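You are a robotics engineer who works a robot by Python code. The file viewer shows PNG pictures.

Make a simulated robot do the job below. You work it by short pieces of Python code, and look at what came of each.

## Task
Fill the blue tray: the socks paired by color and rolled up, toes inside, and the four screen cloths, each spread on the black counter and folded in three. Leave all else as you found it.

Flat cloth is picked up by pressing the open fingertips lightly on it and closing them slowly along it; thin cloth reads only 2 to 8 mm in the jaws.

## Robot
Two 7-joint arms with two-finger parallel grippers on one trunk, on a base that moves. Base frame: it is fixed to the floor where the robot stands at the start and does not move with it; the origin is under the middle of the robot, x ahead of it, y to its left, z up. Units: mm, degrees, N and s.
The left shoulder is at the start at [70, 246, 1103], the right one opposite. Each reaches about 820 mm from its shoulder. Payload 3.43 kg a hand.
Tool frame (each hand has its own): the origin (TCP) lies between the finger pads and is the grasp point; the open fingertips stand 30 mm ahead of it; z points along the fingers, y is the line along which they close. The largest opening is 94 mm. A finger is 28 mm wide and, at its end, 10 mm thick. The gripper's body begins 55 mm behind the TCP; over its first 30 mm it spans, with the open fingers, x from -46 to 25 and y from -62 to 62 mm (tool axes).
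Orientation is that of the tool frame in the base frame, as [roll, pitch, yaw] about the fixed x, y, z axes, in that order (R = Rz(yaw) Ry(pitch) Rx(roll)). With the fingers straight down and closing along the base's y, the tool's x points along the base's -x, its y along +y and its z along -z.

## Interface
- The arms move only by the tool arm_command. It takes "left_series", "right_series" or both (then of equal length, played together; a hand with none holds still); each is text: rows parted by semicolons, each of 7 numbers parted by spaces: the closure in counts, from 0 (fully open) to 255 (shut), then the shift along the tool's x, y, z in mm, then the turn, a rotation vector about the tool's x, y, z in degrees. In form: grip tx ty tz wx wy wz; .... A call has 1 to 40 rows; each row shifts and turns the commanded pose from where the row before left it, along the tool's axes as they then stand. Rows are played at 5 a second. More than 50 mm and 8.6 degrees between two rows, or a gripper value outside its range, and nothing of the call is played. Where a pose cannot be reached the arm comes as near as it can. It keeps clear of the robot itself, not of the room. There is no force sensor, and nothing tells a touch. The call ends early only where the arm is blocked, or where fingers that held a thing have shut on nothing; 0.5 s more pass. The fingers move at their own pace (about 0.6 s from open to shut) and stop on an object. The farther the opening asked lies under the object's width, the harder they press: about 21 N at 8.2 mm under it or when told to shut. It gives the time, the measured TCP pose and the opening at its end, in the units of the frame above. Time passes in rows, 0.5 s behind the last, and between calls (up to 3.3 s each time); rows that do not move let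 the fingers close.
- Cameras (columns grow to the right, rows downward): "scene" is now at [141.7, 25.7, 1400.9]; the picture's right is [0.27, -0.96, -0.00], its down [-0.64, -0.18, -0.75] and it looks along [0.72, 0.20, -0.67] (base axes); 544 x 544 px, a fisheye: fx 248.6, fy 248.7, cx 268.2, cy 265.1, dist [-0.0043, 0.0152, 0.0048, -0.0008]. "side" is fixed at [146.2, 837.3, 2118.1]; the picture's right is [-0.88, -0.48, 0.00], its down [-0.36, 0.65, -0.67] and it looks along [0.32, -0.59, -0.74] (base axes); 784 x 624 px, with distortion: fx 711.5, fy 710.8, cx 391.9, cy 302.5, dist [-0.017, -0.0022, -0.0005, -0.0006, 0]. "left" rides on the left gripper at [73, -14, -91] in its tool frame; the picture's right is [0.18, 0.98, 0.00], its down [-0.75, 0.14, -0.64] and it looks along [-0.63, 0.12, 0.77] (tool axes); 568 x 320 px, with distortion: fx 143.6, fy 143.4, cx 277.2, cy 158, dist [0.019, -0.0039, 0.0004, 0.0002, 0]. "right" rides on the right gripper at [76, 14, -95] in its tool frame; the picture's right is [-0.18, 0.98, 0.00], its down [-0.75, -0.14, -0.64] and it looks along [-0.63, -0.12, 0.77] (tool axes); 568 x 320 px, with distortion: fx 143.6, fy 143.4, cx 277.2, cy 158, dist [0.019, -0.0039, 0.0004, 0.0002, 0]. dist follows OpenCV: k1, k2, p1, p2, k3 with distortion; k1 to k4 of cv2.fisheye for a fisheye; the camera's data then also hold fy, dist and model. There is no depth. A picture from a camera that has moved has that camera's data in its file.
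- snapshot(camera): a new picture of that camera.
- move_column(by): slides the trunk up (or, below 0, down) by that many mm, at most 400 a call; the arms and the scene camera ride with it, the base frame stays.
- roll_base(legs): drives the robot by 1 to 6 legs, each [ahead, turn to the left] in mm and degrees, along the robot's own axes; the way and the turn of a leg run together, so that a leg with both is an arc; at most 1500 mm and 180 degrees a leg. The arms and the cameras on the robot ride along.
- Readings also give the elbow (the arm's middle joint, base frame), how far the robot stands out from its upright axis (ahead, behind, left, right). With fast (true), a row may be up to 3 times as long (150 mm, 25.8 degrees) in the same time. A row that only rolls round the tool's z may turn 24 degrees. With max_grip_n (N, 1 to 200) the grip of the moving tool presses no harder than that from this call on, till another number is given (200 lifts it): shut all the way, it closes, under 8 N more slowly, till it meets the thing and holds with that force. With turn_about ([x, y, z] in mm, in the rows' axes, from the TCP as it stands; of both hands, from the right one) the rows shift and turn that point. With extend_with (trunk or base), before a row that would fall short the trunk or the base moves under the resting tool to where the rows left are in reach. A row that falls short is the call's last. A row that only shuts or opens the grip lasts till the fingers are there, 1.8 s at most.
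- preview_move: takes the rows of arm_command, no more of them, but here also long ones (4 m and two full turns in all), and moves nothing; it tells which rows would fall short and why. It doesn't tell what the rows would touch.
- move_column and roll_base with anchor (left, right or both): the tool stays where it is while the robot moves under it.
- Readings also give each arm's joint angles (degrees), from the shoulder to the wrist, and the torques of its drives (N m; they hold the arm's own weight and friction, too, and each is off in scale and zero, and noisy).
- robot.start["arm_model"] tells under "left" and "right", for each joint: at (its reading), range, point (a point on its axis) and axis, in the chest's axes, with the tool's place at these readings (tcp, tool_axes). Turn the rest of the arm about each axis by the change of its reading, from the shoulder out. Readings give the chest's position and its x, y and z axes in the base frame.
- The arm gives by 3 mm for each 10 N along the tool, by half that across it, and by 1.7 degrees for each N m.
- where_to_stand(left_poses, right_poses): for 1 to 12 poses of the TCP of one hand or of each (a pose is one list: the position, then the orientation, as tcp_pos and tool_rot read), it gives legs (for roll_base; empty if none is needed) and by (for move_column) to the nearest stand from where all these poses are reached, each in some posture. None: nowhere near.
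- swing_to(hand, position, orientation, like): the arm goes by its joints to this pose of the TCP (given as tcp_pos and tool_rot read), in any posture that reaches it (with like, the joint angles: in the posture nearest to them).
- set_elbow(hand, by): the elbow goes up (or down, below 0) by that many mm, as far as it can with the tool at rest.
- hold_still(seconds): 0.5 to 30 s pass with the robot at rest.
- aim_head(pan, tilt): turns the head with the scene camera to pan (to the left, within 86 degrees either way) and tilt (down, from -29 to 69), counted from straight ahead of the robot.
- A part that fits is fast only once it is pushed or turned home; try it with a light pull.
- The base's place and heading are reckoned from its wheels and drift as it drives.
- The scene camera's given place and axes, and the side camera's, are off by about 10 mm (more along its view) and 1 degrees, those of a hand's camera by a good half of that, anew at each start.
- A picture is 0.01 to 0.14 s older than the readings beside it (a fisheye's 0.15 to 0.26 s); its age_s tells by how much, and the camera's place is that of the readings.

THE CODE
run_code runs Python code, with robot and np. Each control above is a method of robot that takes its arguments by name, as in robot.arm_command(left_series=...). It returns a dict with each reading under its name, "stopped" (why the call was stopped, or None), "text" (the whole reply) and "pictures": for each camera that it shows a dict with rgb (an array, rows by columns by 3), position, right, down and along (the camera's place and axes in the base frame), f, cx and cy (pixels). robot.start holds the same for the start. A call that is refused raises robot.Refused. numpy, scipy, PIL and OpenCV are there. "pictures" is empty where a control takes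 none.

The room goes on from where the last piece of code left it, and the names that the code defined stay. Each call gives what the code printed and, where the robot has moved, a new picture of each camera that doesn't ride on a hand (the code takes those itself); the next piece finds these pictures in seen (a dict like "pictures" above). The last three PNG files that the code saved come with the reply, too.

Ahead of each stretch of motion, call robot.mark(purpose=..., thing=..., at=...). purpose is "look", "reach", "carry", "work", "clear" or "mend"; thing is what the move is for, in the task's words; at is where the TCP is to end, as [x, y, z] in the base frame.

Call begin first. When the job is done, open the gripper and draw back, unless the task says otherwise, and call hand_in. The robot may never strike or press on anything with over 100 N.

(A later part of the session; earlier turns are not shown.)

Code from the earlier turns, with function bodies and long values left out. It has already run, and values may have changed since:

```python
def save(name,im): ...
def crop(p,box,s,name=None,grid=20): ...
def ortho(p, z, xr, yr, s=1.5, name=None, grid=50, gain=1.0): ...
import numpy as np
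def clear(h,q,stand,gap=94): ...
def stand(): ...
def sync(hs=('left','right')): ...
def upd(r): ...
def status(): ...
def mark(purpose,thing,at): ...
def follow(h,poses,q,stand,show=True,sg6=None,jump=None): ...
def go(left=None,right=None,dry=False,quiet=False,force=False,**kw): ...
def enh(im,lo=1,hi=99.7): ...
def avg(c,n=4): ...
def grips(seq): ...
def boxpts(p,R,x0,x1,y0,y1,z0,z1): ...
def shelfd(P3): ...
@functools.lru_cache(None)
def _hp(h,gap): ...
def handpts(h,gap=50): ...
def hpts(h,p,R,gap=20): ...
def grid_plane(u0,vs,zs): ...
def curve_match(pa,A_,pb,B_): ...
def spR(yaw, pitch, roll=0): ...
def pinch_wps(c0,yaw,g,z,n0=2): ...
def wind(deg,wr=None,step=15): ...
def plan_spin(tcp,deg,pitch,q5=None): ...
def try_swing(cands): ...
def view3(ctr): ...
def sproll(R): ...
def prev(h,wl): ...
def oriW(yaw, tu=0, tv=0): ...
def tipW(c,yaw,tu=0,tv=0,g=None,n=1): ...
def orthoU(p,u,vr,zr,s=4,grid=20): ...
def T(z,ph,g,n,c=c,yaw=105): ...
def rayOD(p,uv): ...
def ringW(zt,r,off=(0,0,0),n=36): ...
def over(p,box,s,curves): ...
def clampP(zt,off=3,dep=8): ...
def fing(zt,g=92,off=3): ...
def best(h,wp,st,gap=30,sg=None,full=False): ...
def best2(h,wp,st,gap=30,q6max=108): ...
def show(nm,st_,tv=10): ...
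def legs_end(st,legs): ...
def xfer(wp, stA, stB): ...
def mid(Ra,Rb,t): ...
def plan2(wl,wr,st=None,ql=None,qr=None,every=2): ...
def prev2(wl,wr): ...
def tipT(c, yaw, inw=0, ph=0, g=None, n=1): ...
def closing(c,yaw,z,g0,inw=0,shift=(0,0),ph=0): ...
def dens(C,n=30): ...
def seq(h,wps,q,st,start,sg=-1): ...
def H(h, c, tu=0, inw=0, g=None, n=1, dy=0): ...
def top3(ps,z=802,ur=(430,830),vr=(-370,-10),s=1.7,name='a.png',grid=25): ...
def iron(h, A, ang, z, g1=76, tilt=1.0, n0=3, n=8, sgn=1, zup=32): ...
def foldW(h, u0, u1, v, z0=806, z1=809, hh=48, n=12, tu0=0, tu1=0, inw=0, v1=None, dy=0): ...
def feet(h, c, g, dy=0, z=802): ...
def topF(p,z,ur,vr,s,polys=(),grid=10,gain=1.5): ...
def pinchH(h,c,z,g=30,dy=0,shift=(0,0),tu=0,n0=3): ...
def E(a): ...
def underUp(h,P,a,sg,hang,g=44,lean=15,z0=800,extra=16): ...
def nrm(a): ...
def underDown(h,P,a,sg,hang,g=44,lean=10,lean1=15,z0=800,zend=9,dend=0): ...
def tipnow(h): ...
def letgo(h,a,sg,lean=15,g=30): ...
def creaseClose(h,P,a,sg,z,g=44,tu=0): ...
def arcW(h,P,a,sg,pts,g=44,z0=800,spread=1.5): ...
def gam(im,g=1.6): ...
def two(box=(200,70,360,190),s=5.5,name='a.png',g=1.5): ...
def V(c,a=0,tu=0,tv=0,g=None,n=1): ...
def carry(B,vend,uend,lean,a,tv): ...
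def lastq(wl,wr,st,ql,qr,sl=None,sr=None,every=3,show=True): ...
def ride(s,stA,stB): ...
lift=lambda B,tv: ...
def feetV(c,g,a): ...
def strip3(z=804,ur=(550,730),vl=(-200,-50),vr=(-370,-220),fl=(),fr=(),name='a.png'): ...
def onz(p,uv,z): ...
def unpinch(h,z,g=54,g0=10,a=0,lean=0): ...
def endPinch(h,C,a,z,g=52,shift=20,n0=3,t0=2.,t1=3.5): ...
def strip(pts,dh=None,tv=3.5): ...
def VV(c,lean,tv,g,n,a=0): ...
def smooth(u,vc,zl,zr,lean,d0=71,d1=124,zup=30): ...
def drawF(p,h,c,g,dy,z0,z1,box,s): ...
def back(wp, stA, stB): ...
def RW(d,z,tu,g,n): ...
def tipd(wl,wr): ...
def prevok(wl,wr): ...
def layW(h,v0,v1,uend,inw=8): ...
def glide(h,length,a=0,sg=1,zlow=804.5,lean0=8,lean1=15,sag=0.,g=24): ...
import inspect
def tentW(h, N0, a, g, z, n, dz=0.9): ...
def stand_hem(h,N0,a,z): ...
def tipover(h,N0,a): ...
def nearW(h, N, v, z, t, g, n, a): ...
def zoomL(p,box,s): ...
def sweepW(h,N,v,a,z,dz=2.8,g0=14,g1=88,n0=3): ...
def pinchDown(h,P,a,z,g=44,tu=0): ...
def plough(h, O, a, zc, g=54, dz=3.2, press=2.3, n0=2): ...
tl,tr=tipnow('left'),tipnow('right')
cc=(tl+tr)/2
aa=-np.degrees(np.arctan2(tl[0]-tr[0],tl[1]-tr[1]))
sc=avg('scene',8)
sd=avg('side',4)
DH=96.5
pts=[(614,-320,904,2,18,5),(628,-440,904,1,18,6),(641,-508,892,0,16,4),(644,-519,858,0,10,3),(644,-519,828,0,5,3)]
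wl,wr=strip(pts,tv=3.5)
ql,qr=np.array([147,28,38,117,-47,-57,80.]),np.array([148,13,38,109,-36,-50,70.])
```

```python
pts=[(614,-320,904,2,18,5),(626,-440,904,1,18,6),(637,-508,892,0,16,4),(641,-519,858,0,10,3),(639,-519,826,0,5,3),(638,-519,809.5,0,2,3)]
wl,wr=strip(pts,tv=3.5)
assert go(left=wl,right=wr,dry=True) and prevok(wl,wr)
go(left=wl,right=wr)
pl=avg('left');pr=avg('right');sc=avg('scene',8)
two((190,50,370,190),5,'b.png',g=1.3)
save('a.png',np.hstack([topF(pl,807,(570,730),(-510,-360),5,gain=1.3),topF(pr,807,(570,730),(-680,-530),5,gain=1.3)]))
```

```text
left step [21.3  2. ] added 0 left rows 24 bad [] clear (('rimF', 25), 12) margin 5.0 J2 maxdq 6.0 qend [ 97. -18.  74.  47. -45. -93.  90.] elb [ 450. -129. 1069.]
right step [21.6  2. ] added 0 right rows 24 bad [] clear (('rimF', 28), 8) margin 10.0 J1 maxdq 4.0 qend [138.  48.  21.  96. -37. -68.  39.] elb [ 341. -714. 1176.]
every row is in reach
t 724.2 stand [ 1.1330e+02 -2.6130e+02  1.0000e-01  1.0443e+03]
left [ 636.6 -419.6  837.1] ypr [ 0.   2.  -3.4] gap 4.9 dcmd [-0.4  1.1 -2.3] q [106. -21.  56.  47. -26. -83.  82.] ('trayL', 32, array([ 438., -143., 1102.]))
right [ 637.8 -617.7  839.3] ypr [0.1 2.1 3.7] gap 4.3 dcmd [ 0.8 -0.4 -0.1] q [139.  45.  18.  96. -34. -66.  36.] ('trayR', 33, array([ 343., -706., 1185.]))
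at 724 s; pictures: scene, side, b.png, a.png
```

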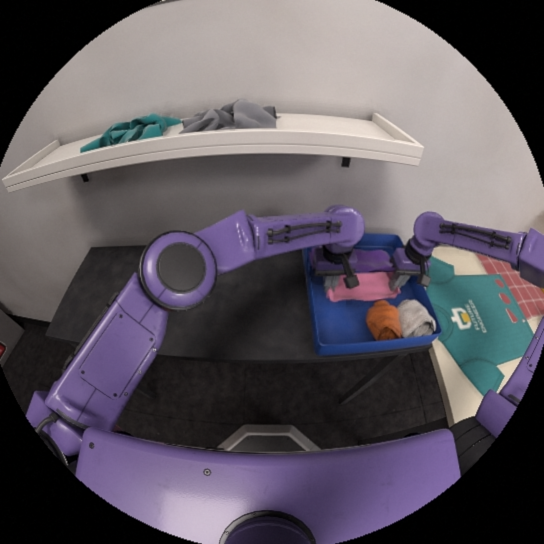

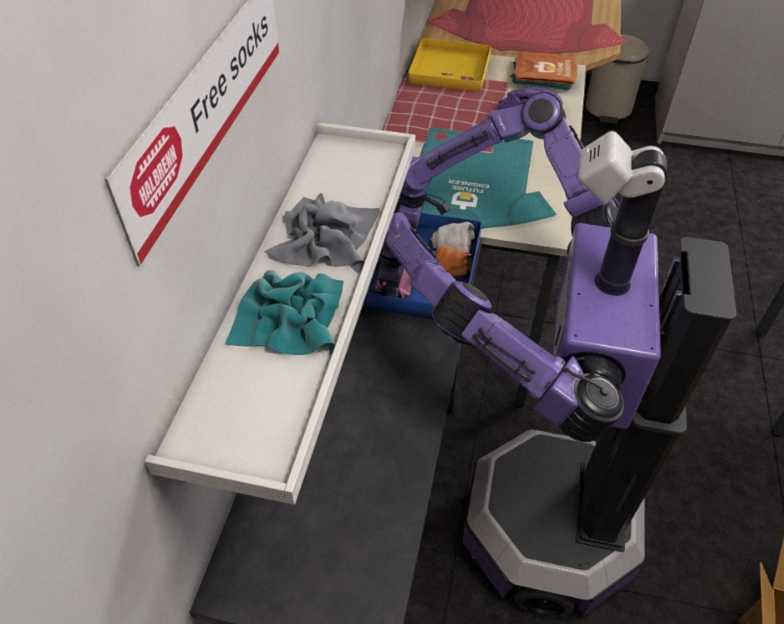

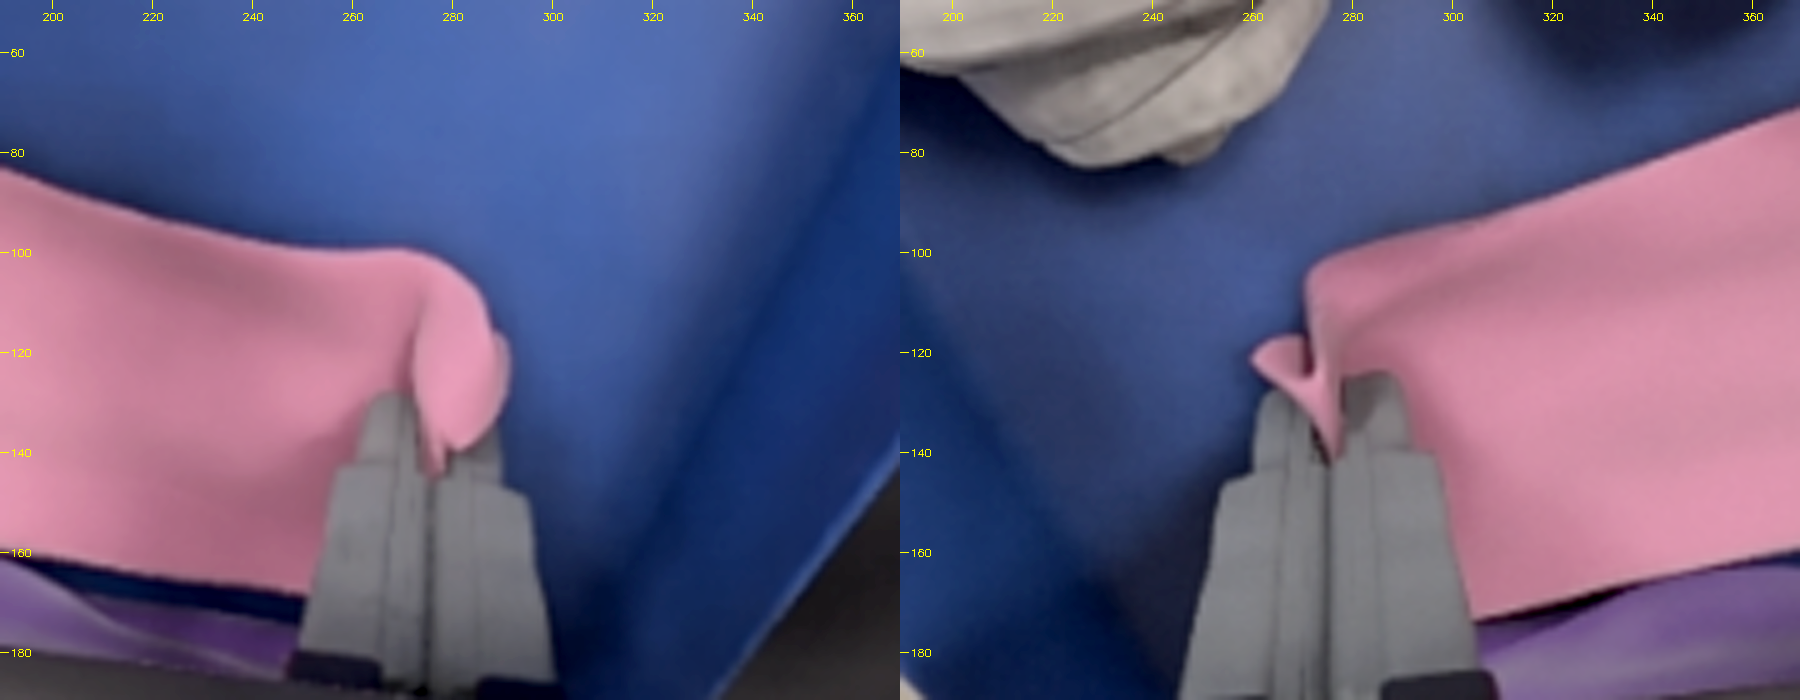

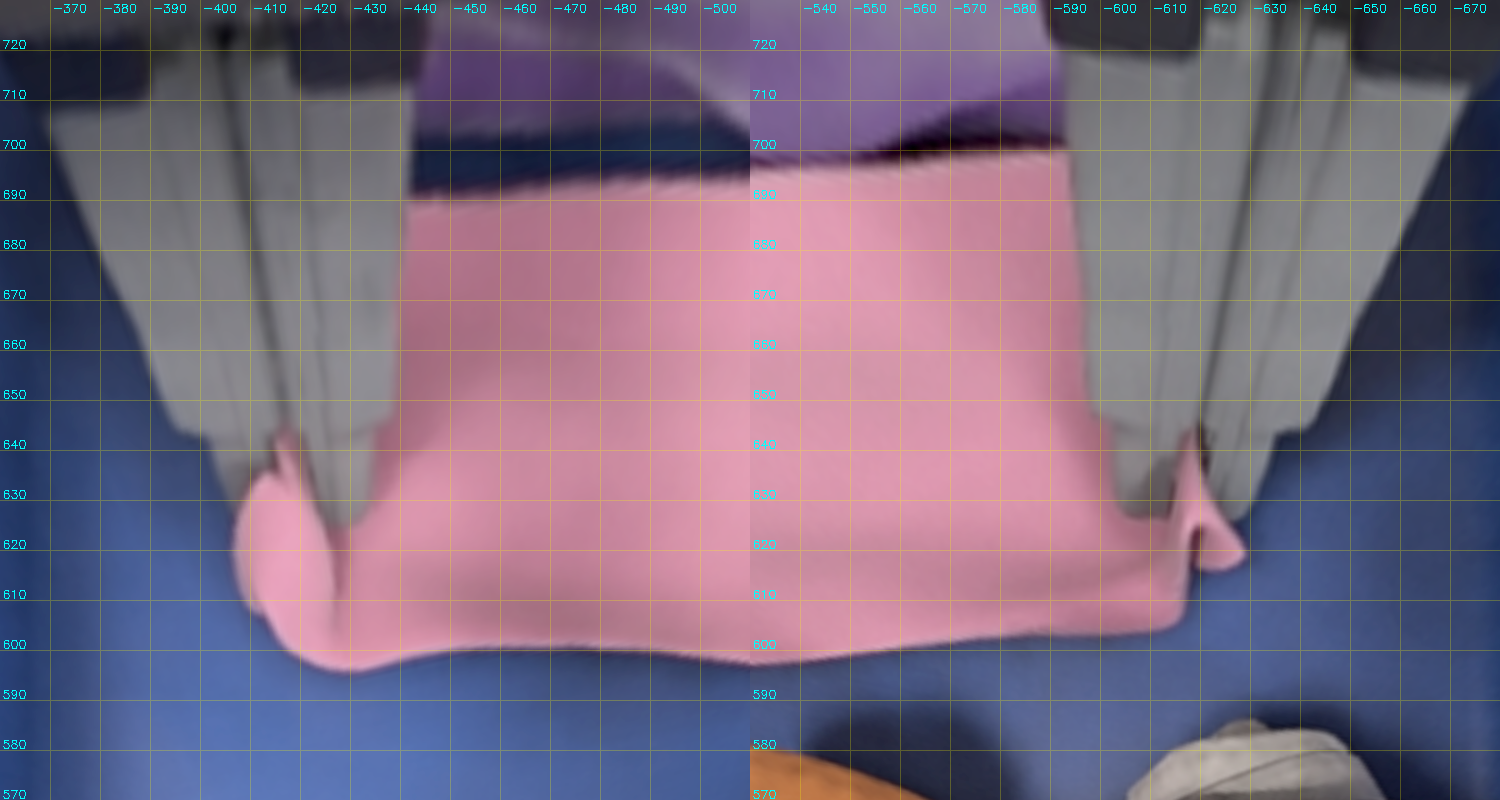

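```python
def openOut(h,g=32,lean=2,up=30):
    t=tipnow(h); s=(1 if h=='left' else -1); d=np.array([0,s*1.])
    return [VV((*(t[:2]+d*4.5),t[2]+.5),lean,-s*2,14,2),VV((*(t[:2]+d*(g-5)/2),t[2]+.5),lean,0,g,3),VV((*(t[:2]+d*((g-5)/2-2)),t[2]+up),lean+2,0,g+4,3)]
wl,wr=openOut('left'),openOut('right')
assert go(left=wl,right=wr,dry=True)
mark('clear','folded pink screen cloth',(638,-519,870))
go(left=wl,right=wr)
pl=avg('left');pr=avg('right');sc=avg('scene',8)
two((200,60,360,190),5.5,'b.png',g=1.3)
save('a.png',np.hstack([topF(pl,807,(570,730),(-510,-360),5,gain=1.3),topF(pr,807,(570,730),(-680,-530),5,gain=1.3)]))
save('c.png',enh(crop(sc,(310,255,430,320),12),.5,99.9))
```

```text
left step [13.3  0.7] added 0 left rows 8 bad [] clear (('trayL', 14), 4) margin 2.0 J2 maxdq 4.0 qend [100. -17.  76.  49. -45. -99.  94.] elb [ 449. -125. 1086.]
right step [13.3  0.7] added 0 right rows 8 bad [] clear (('trayR', 16), 4) margin 25.0 J1 maxdq 2.0 qend [145.  45.  17.  98. -37. -69.  39.] elb [ 328. -707. 1199.]
t 726.5 stand [ 113.7 -261.3    0.  1044.9]
left [ 635.7 -410.4  866.9] ypr [0.1 3.8 0.3] gap 36.2 dcmd [-0.2  0.6 -2.5] q [111. -22.  56.  49. -24. -87.  85.] ('trayL', 17, array([ 432., -144., 1124.]))
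right [ 636.8 -627.   868.3] ypr [ 0.1  3.9 -0. ] gap 36.2 dcmd [ 0.9 -0.  -1.1] q [145.  44.  16.  98. -37. -68.  39.] ('trayR', 20, array([ 330., -704., 1202.]))
at 727 s; pictures: scene, side, b.png, a.png, c.png
```

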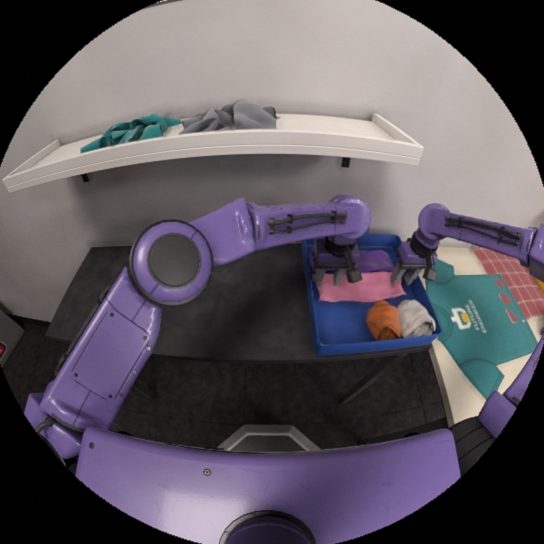

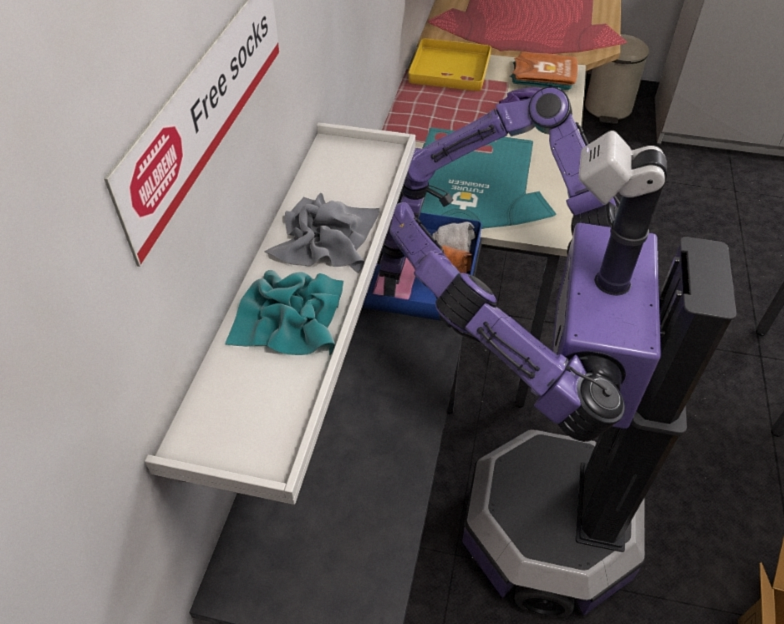

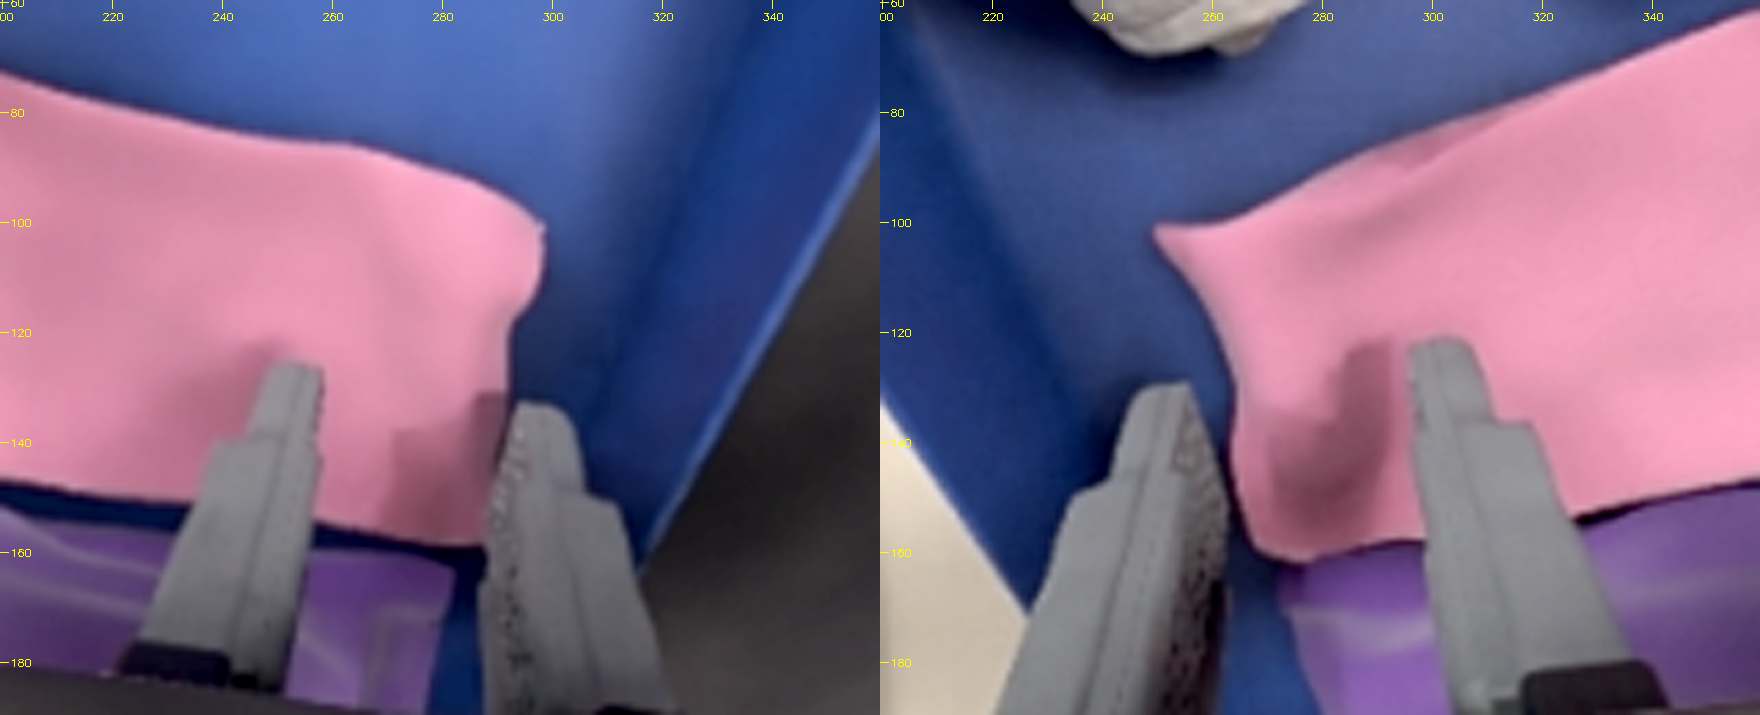

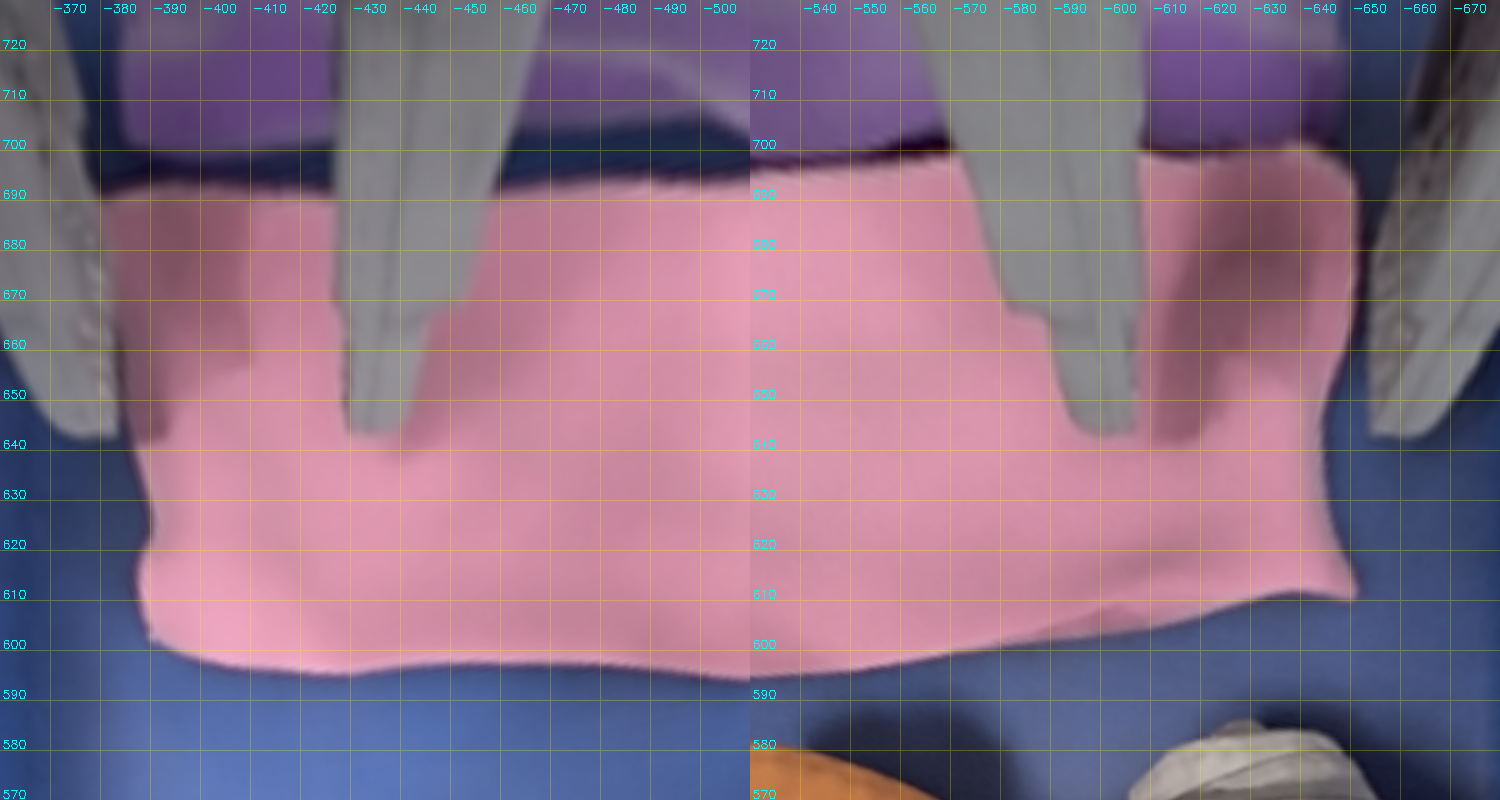

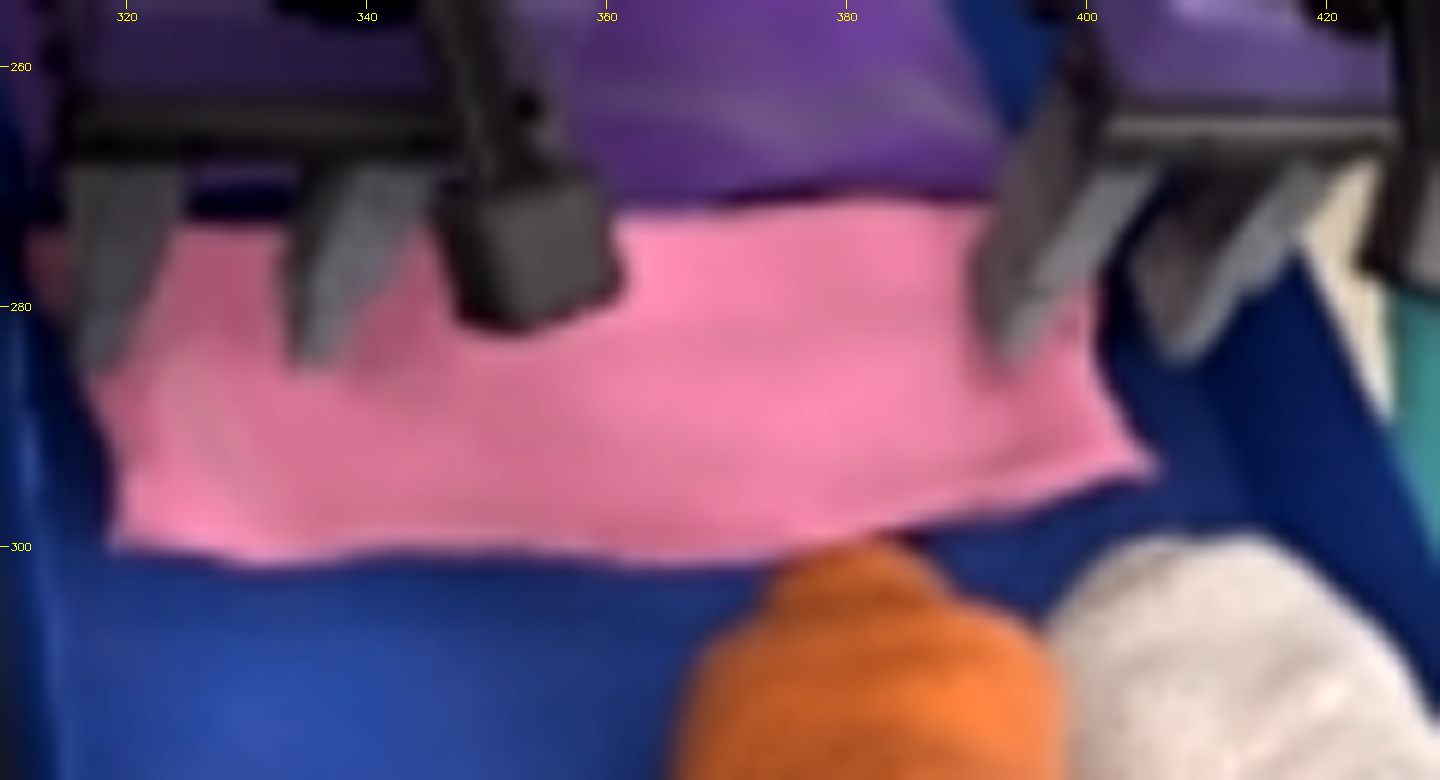

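```python
sd=avg('side',10)
save('a.png',gam(enh(crop(sd,(215,180,395,370),7),.5,99.9),1.3))
save('b.png',gam(ortho(sd,1203,(600,850),(-340,160),s=3.6,grid=25),1.2))
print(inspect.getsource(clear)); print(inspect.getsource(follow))
```

```text
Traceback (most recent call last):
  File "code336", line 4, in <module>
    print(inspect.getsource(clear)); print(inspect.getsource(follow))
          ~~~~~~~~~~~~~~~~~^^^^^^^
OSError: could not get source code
at 727 s; pictures: a.png, b.png
```

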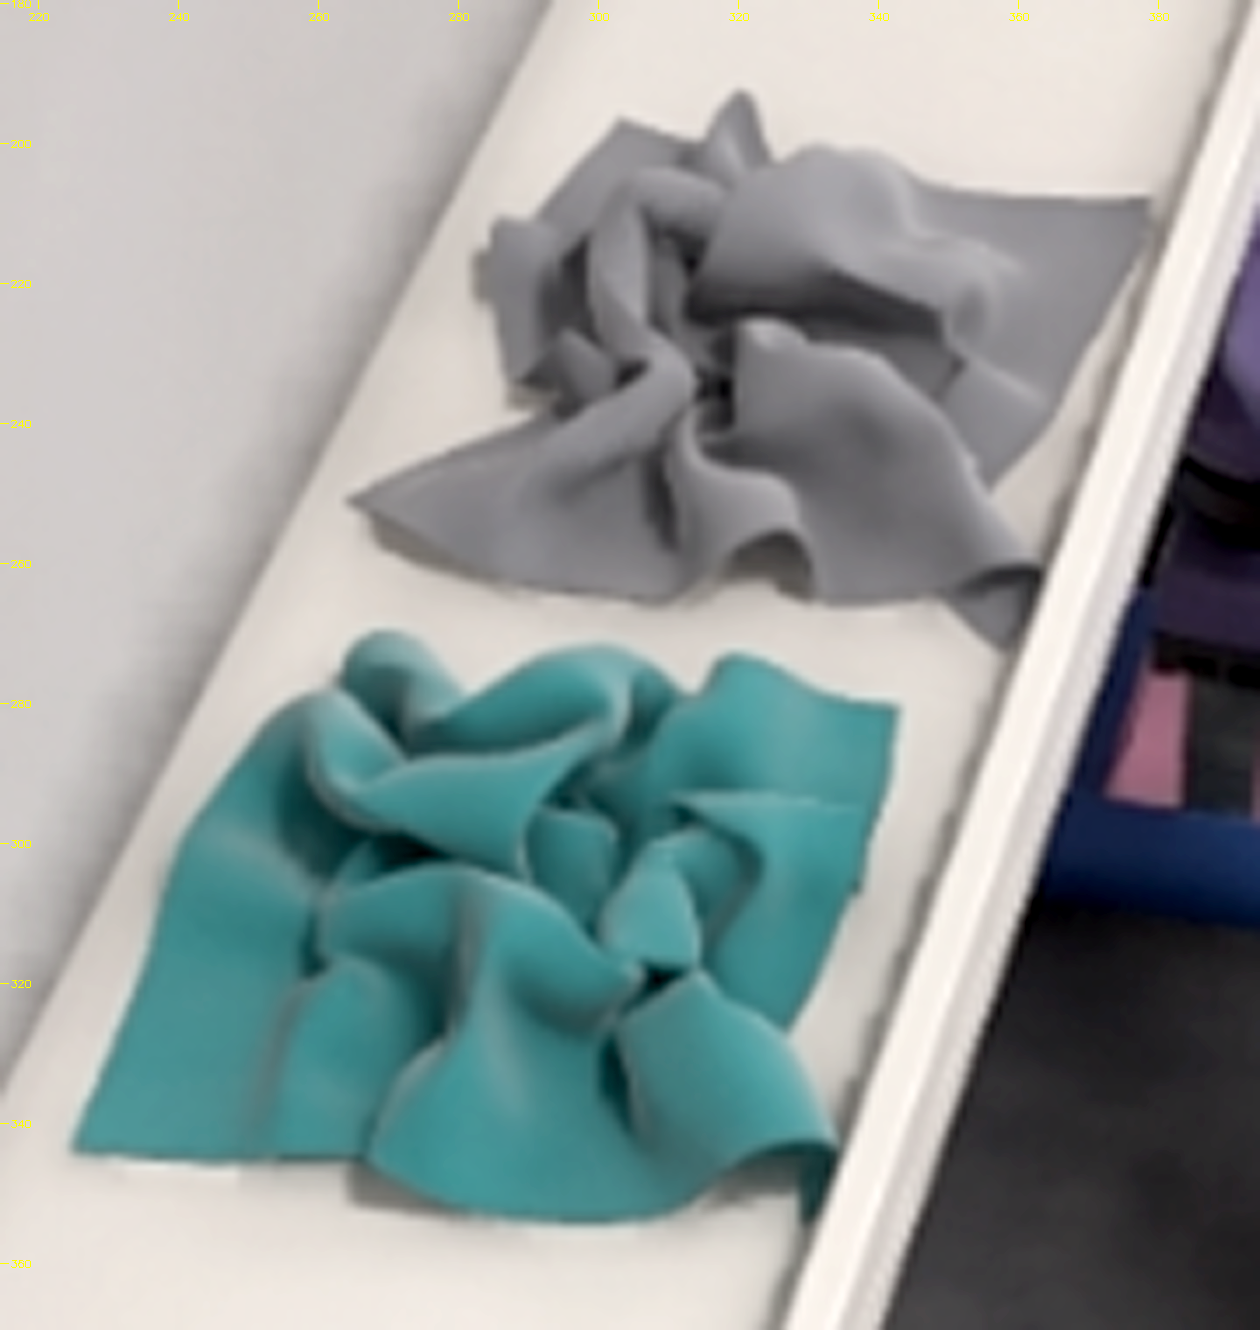

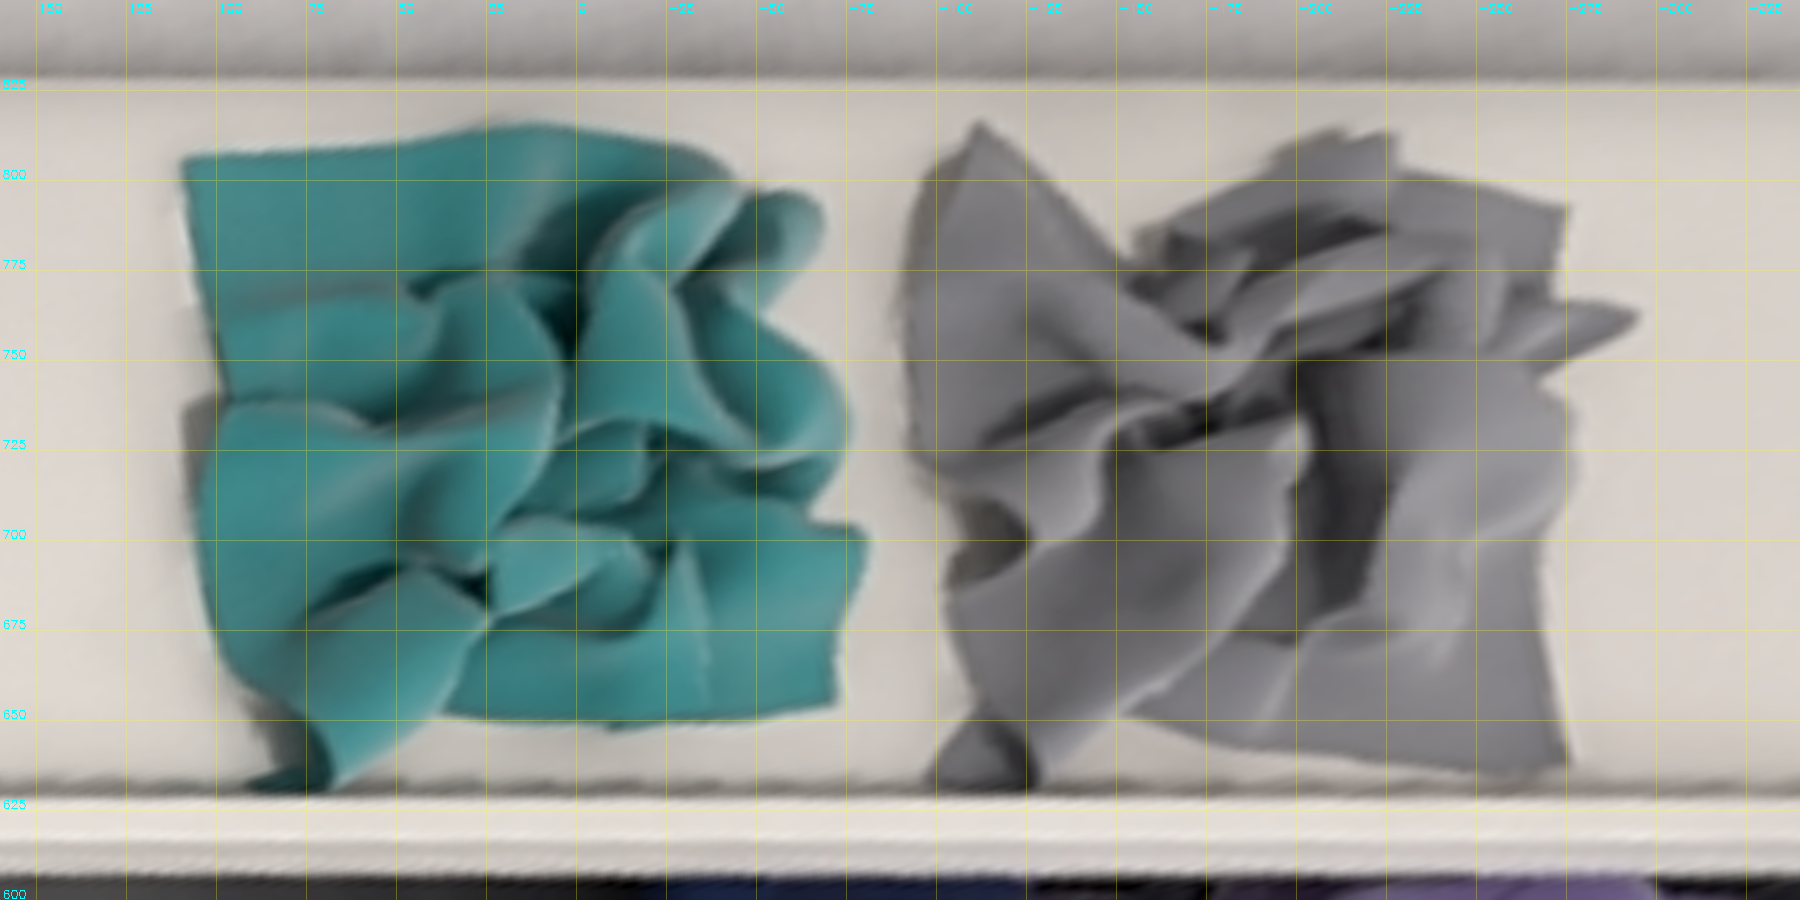

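```python
wl=[V((628,-408,880),0,9,0,36,3),V((585,-350,905),-18,10,0,36,4),V((530,-230,960),-55,5,-4,36,6),H('left',(517,-122,1042),0,8,36,6)]
wr=[V((630,-622,884),0,9,0,36,3),V((590,-565,915),18,10,0,36,4),V((535,-420,965),55,5,4,36,6),H('right',(517,-272,1042),0,8,36,6)]
print(go(left=wl,right=wr,dry=True)); ok=prevok(wl,wr)
ql,qr=np.array([111,-22,56,49,-24,-87,85.]),np.array([145,44,16,98,-37,-68,39.])
_=lastq(wl,wr,stand(),ql,qr)
```

```text
left step [27.2  6.2] added 0 left rows 19 bad [] clear (('trayL', 17), 0) margin 4.0 J2 maxdq 7.0 qend [ 124.   50.   89.  111.  -16. -120.   17.] elb [ 358.  187. 1161.]
right step [32.9  6.2] added 0 right rows 19 bad [] clear (('trayR', 21), 0) margin 9.0 J1 maxdq 5.0 qend [143.  24.  68. 100. -11. -95.   4.] elb [ 359. -599. 1258.]
True
every row is in reach
0 [ 633. -410.  881.] (array([112, -19,  60,  53, -29, -87,  88]), ('trayL', 17)) | [ 634. -626.  882.] (array([148,  46,  15, 100, -38, -68,  40]), ('trayR', 21)) 100
3 [ 615. -401.  917.] (array([116, -12,  68,  64, -37, -89,  92]), ('rimF', 22)) | [ 618. -615.  923.] (array([158,  47,  13, 106, -39, -69,  39]), ('trayR', 47)) 98
6 [ 580. -350.  935.] (array([121,   1,  70,  85, -41, -87,  85]), ('rimF', 28)) | [ 585. -565.  945.] (array([161,  52,  21, 116, -43, -77,  41]), ('rimF', 35)) 94
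9 [ 548. -291.  959.] (array([123,  16,  74, 101, -40, -90,  70]), ('rimF', 35)) | [ 554. -498.  968.] (array([158,  51,  33, 121, -37, -83,  34]), ('rimF', 26)) 88
12 [ 527. -228.  990.] (array([124,  30,  78, 110, -35, -97,  52]), ('rimF', 40)) | [ 532. -422.  995.] (array([153,  44,  46, 120, -28, -85,  25]), ('rimF', 35)) 82
15 [ 521. -164. 1035.] (array([ 124,   43,   84,  113,  -26, -109,   33]), ('rimF', 33)) | [ 522. -338. 1037.] (array([147,  33,  60, 111, -18, -89,  16]), ('rimF', 31)) 79
18 [ 517. -118. 1072.] (array([ 124,   50,   89,  111,  -16, -120,   17]), ('rimF', 30)) | [ 517. -276. 1072.] (array([143,  24,  68, 100, -11, -95,   4]), ('rimF', 30)) 84
at 727 s; pictures: scene, side
```

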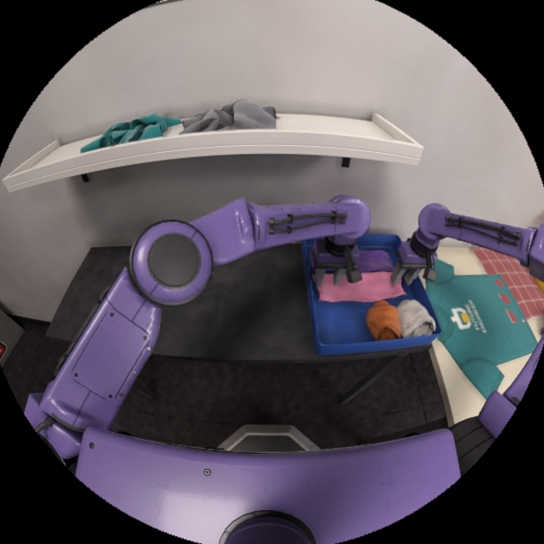

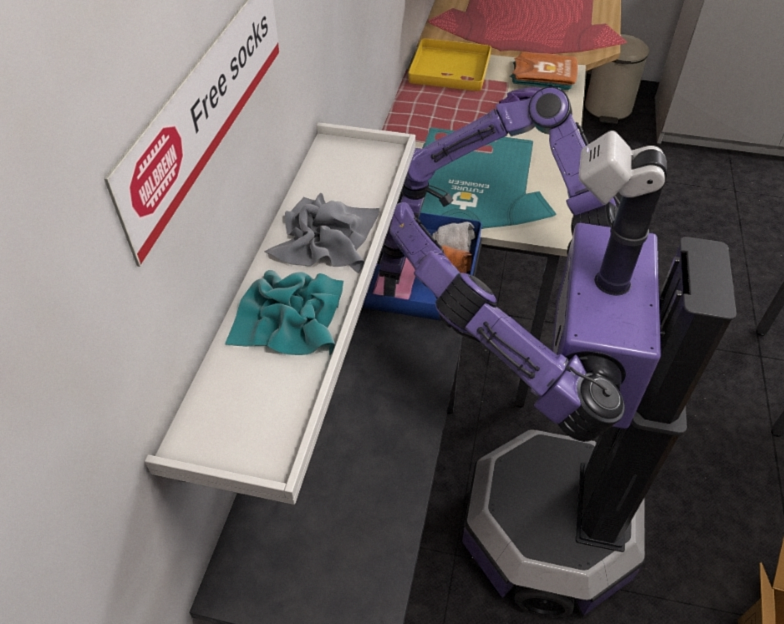

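```python
mark('reach','grey screen cloth',(640,-200,1231))
go(left=wl,right=wr)
for h in('left','right'): print(h,tipnow(h))
```

```text
t 730.9 stand [ 113.6 -261.3    0.  1045.1]
left [ 517.4 -117.8 1070.5] ypr [-90.2   7.8   0. ] gap 36.2 dcmd [ 0.4  0.1 -1.2] q [ 133.   49.   79.  111.  -15. -114.   10.] ('rimF', 30, array([ 343.,  185., 1184.]))
right [ 517.  -276.9 1071.7] ypr [90.  8.  0.] gap 36.2 dcmd [ 0.  -0.7 -0. ] q [145.  23.  66. 101. -10. -94.   2.] ('rimF', 31, array([ 354., -597., 1264.]))
left [ 517. -122. 1042.]
right [ 517. -272. 1042.]
at 731 s; pictures: scene, side
```

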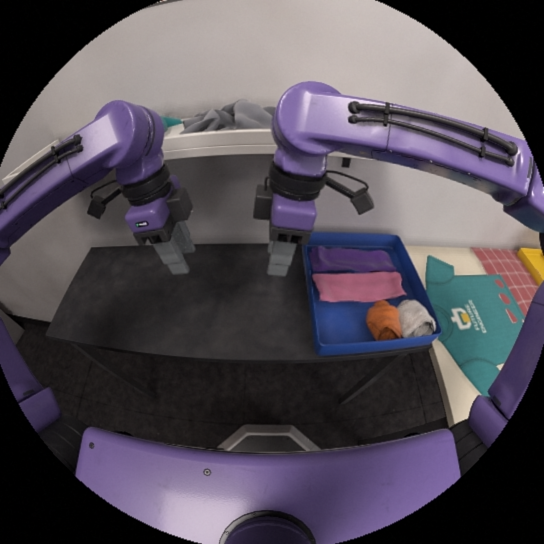

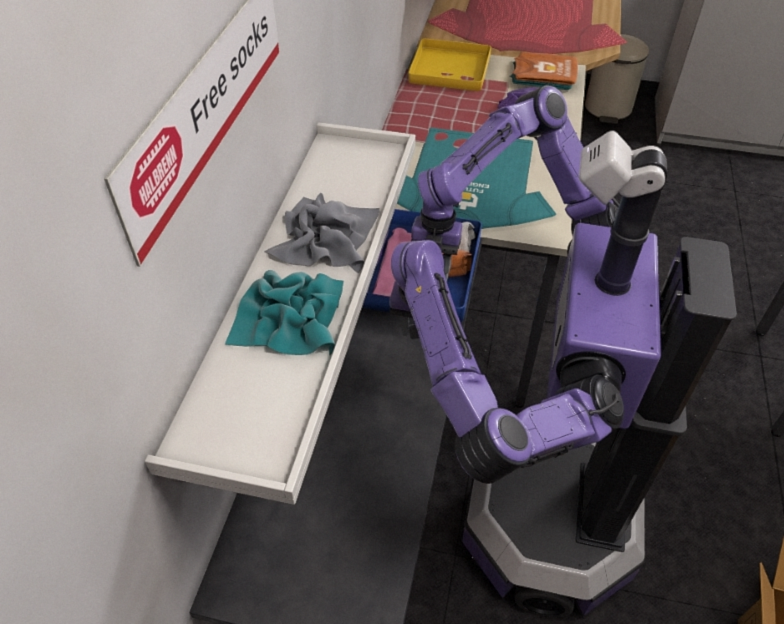

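```python
r=upd(robot.move_column(by=210)); print(r.get('stopped')); sync(); status()
pl0=avg('left');pr0=avg('right');sc0=avg('scene',8)
wl=[H('left',(565,-122,1254),0,8,36,3),H('left',(618,-122,1252),0,8,36,3)]
wr=[H('right',(565,-271,1254),0,8,36,3),H('right',(618,-270,1252),0,8,36,3)]
g_=go(left=wl,right=wr,dry=True); ok=prevok(wl,wr)
assert ok
go(left=wl,right=wr,force=True)
pl=avg('left');pr=avg('right');sc=avg('scene',8)
save('a.png',np.hstack([topF(pl,1202,(600,740),(-210,-70),6,gain=1.0),topF(pr,1202,(600,740),(-330,-190),6,gain=1.0)]))
save('b.png',np.hstack([enh(crop(p,(170,50,390,200),4.2),.5,99.9) for p in(pl,pr)]))
save('c.png',enh(crop(sc0,(160,120,320,260),8),.5,99.9))
```

```text
None
t 733.9 stand [ 113.3 -261.     0.  1254.8]
left [ 516.9 -117.2 1279.5] ypr [-90.    7.7   0. ] gap 36.2 dcmd [0. 0. 0.] q [ 132.   49.   79.  111.  -15. -114.   10.] ('rimF', 71, array([ 343.,  185., 1394.]))
right [ 516.5 -276.2 1280.5] ypr [89.8  8.  -0.1] gap 36.2 dcmd [0. 0. 0.] q [144.  23.  66. 101. -10. -94.   2.] ('rimF', 72, array([ 355., -597., 1472.]))
left step [20.2  0.1] added 0 left rows 6 bad [] clear (('rimF', 33), 3) margin 36.0 J4 maxdq 5.0 qend [ 123.   38.   80.   88.  -19. -118.    1.] elb [ 391.  141. 1386.]
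right step [20.2  0.1] added 0 right rows 6 bad [] clear (('rimF', 33), 4) margin 27.0 J1 maxdq 5.0 qend [ 135.   14.   63.   77.   -9. -101.   -7.] elb [ 396. -551. 1449.]
every row is in reach
t 735.7 stand [ 113.1 -261.     0.  1254.1]
left [ 617.8 -117.7 1282.3] ypr [-90.1   8.2  -0.1] gap 36.2 dcmd [-0.2  0.2  0.6] q [ 125.   38.   78.   88.  -18. -117.   -0.] ('rimF', 34, array([ 388.,  140., 1391.]))
right [ 617.9 -274.6 1282. ] ypr [90.4  7.9  0.1] gap 36.2 dcmd [-0.1 -0.5  0.3] q [ 135.   14.   64.   76.   -9. -101.   -7.] ('rimF', 34, array([ 396., -552., 1448.]))
at 736 s; pictures: scene, side, a.png, b.png, c.png
```

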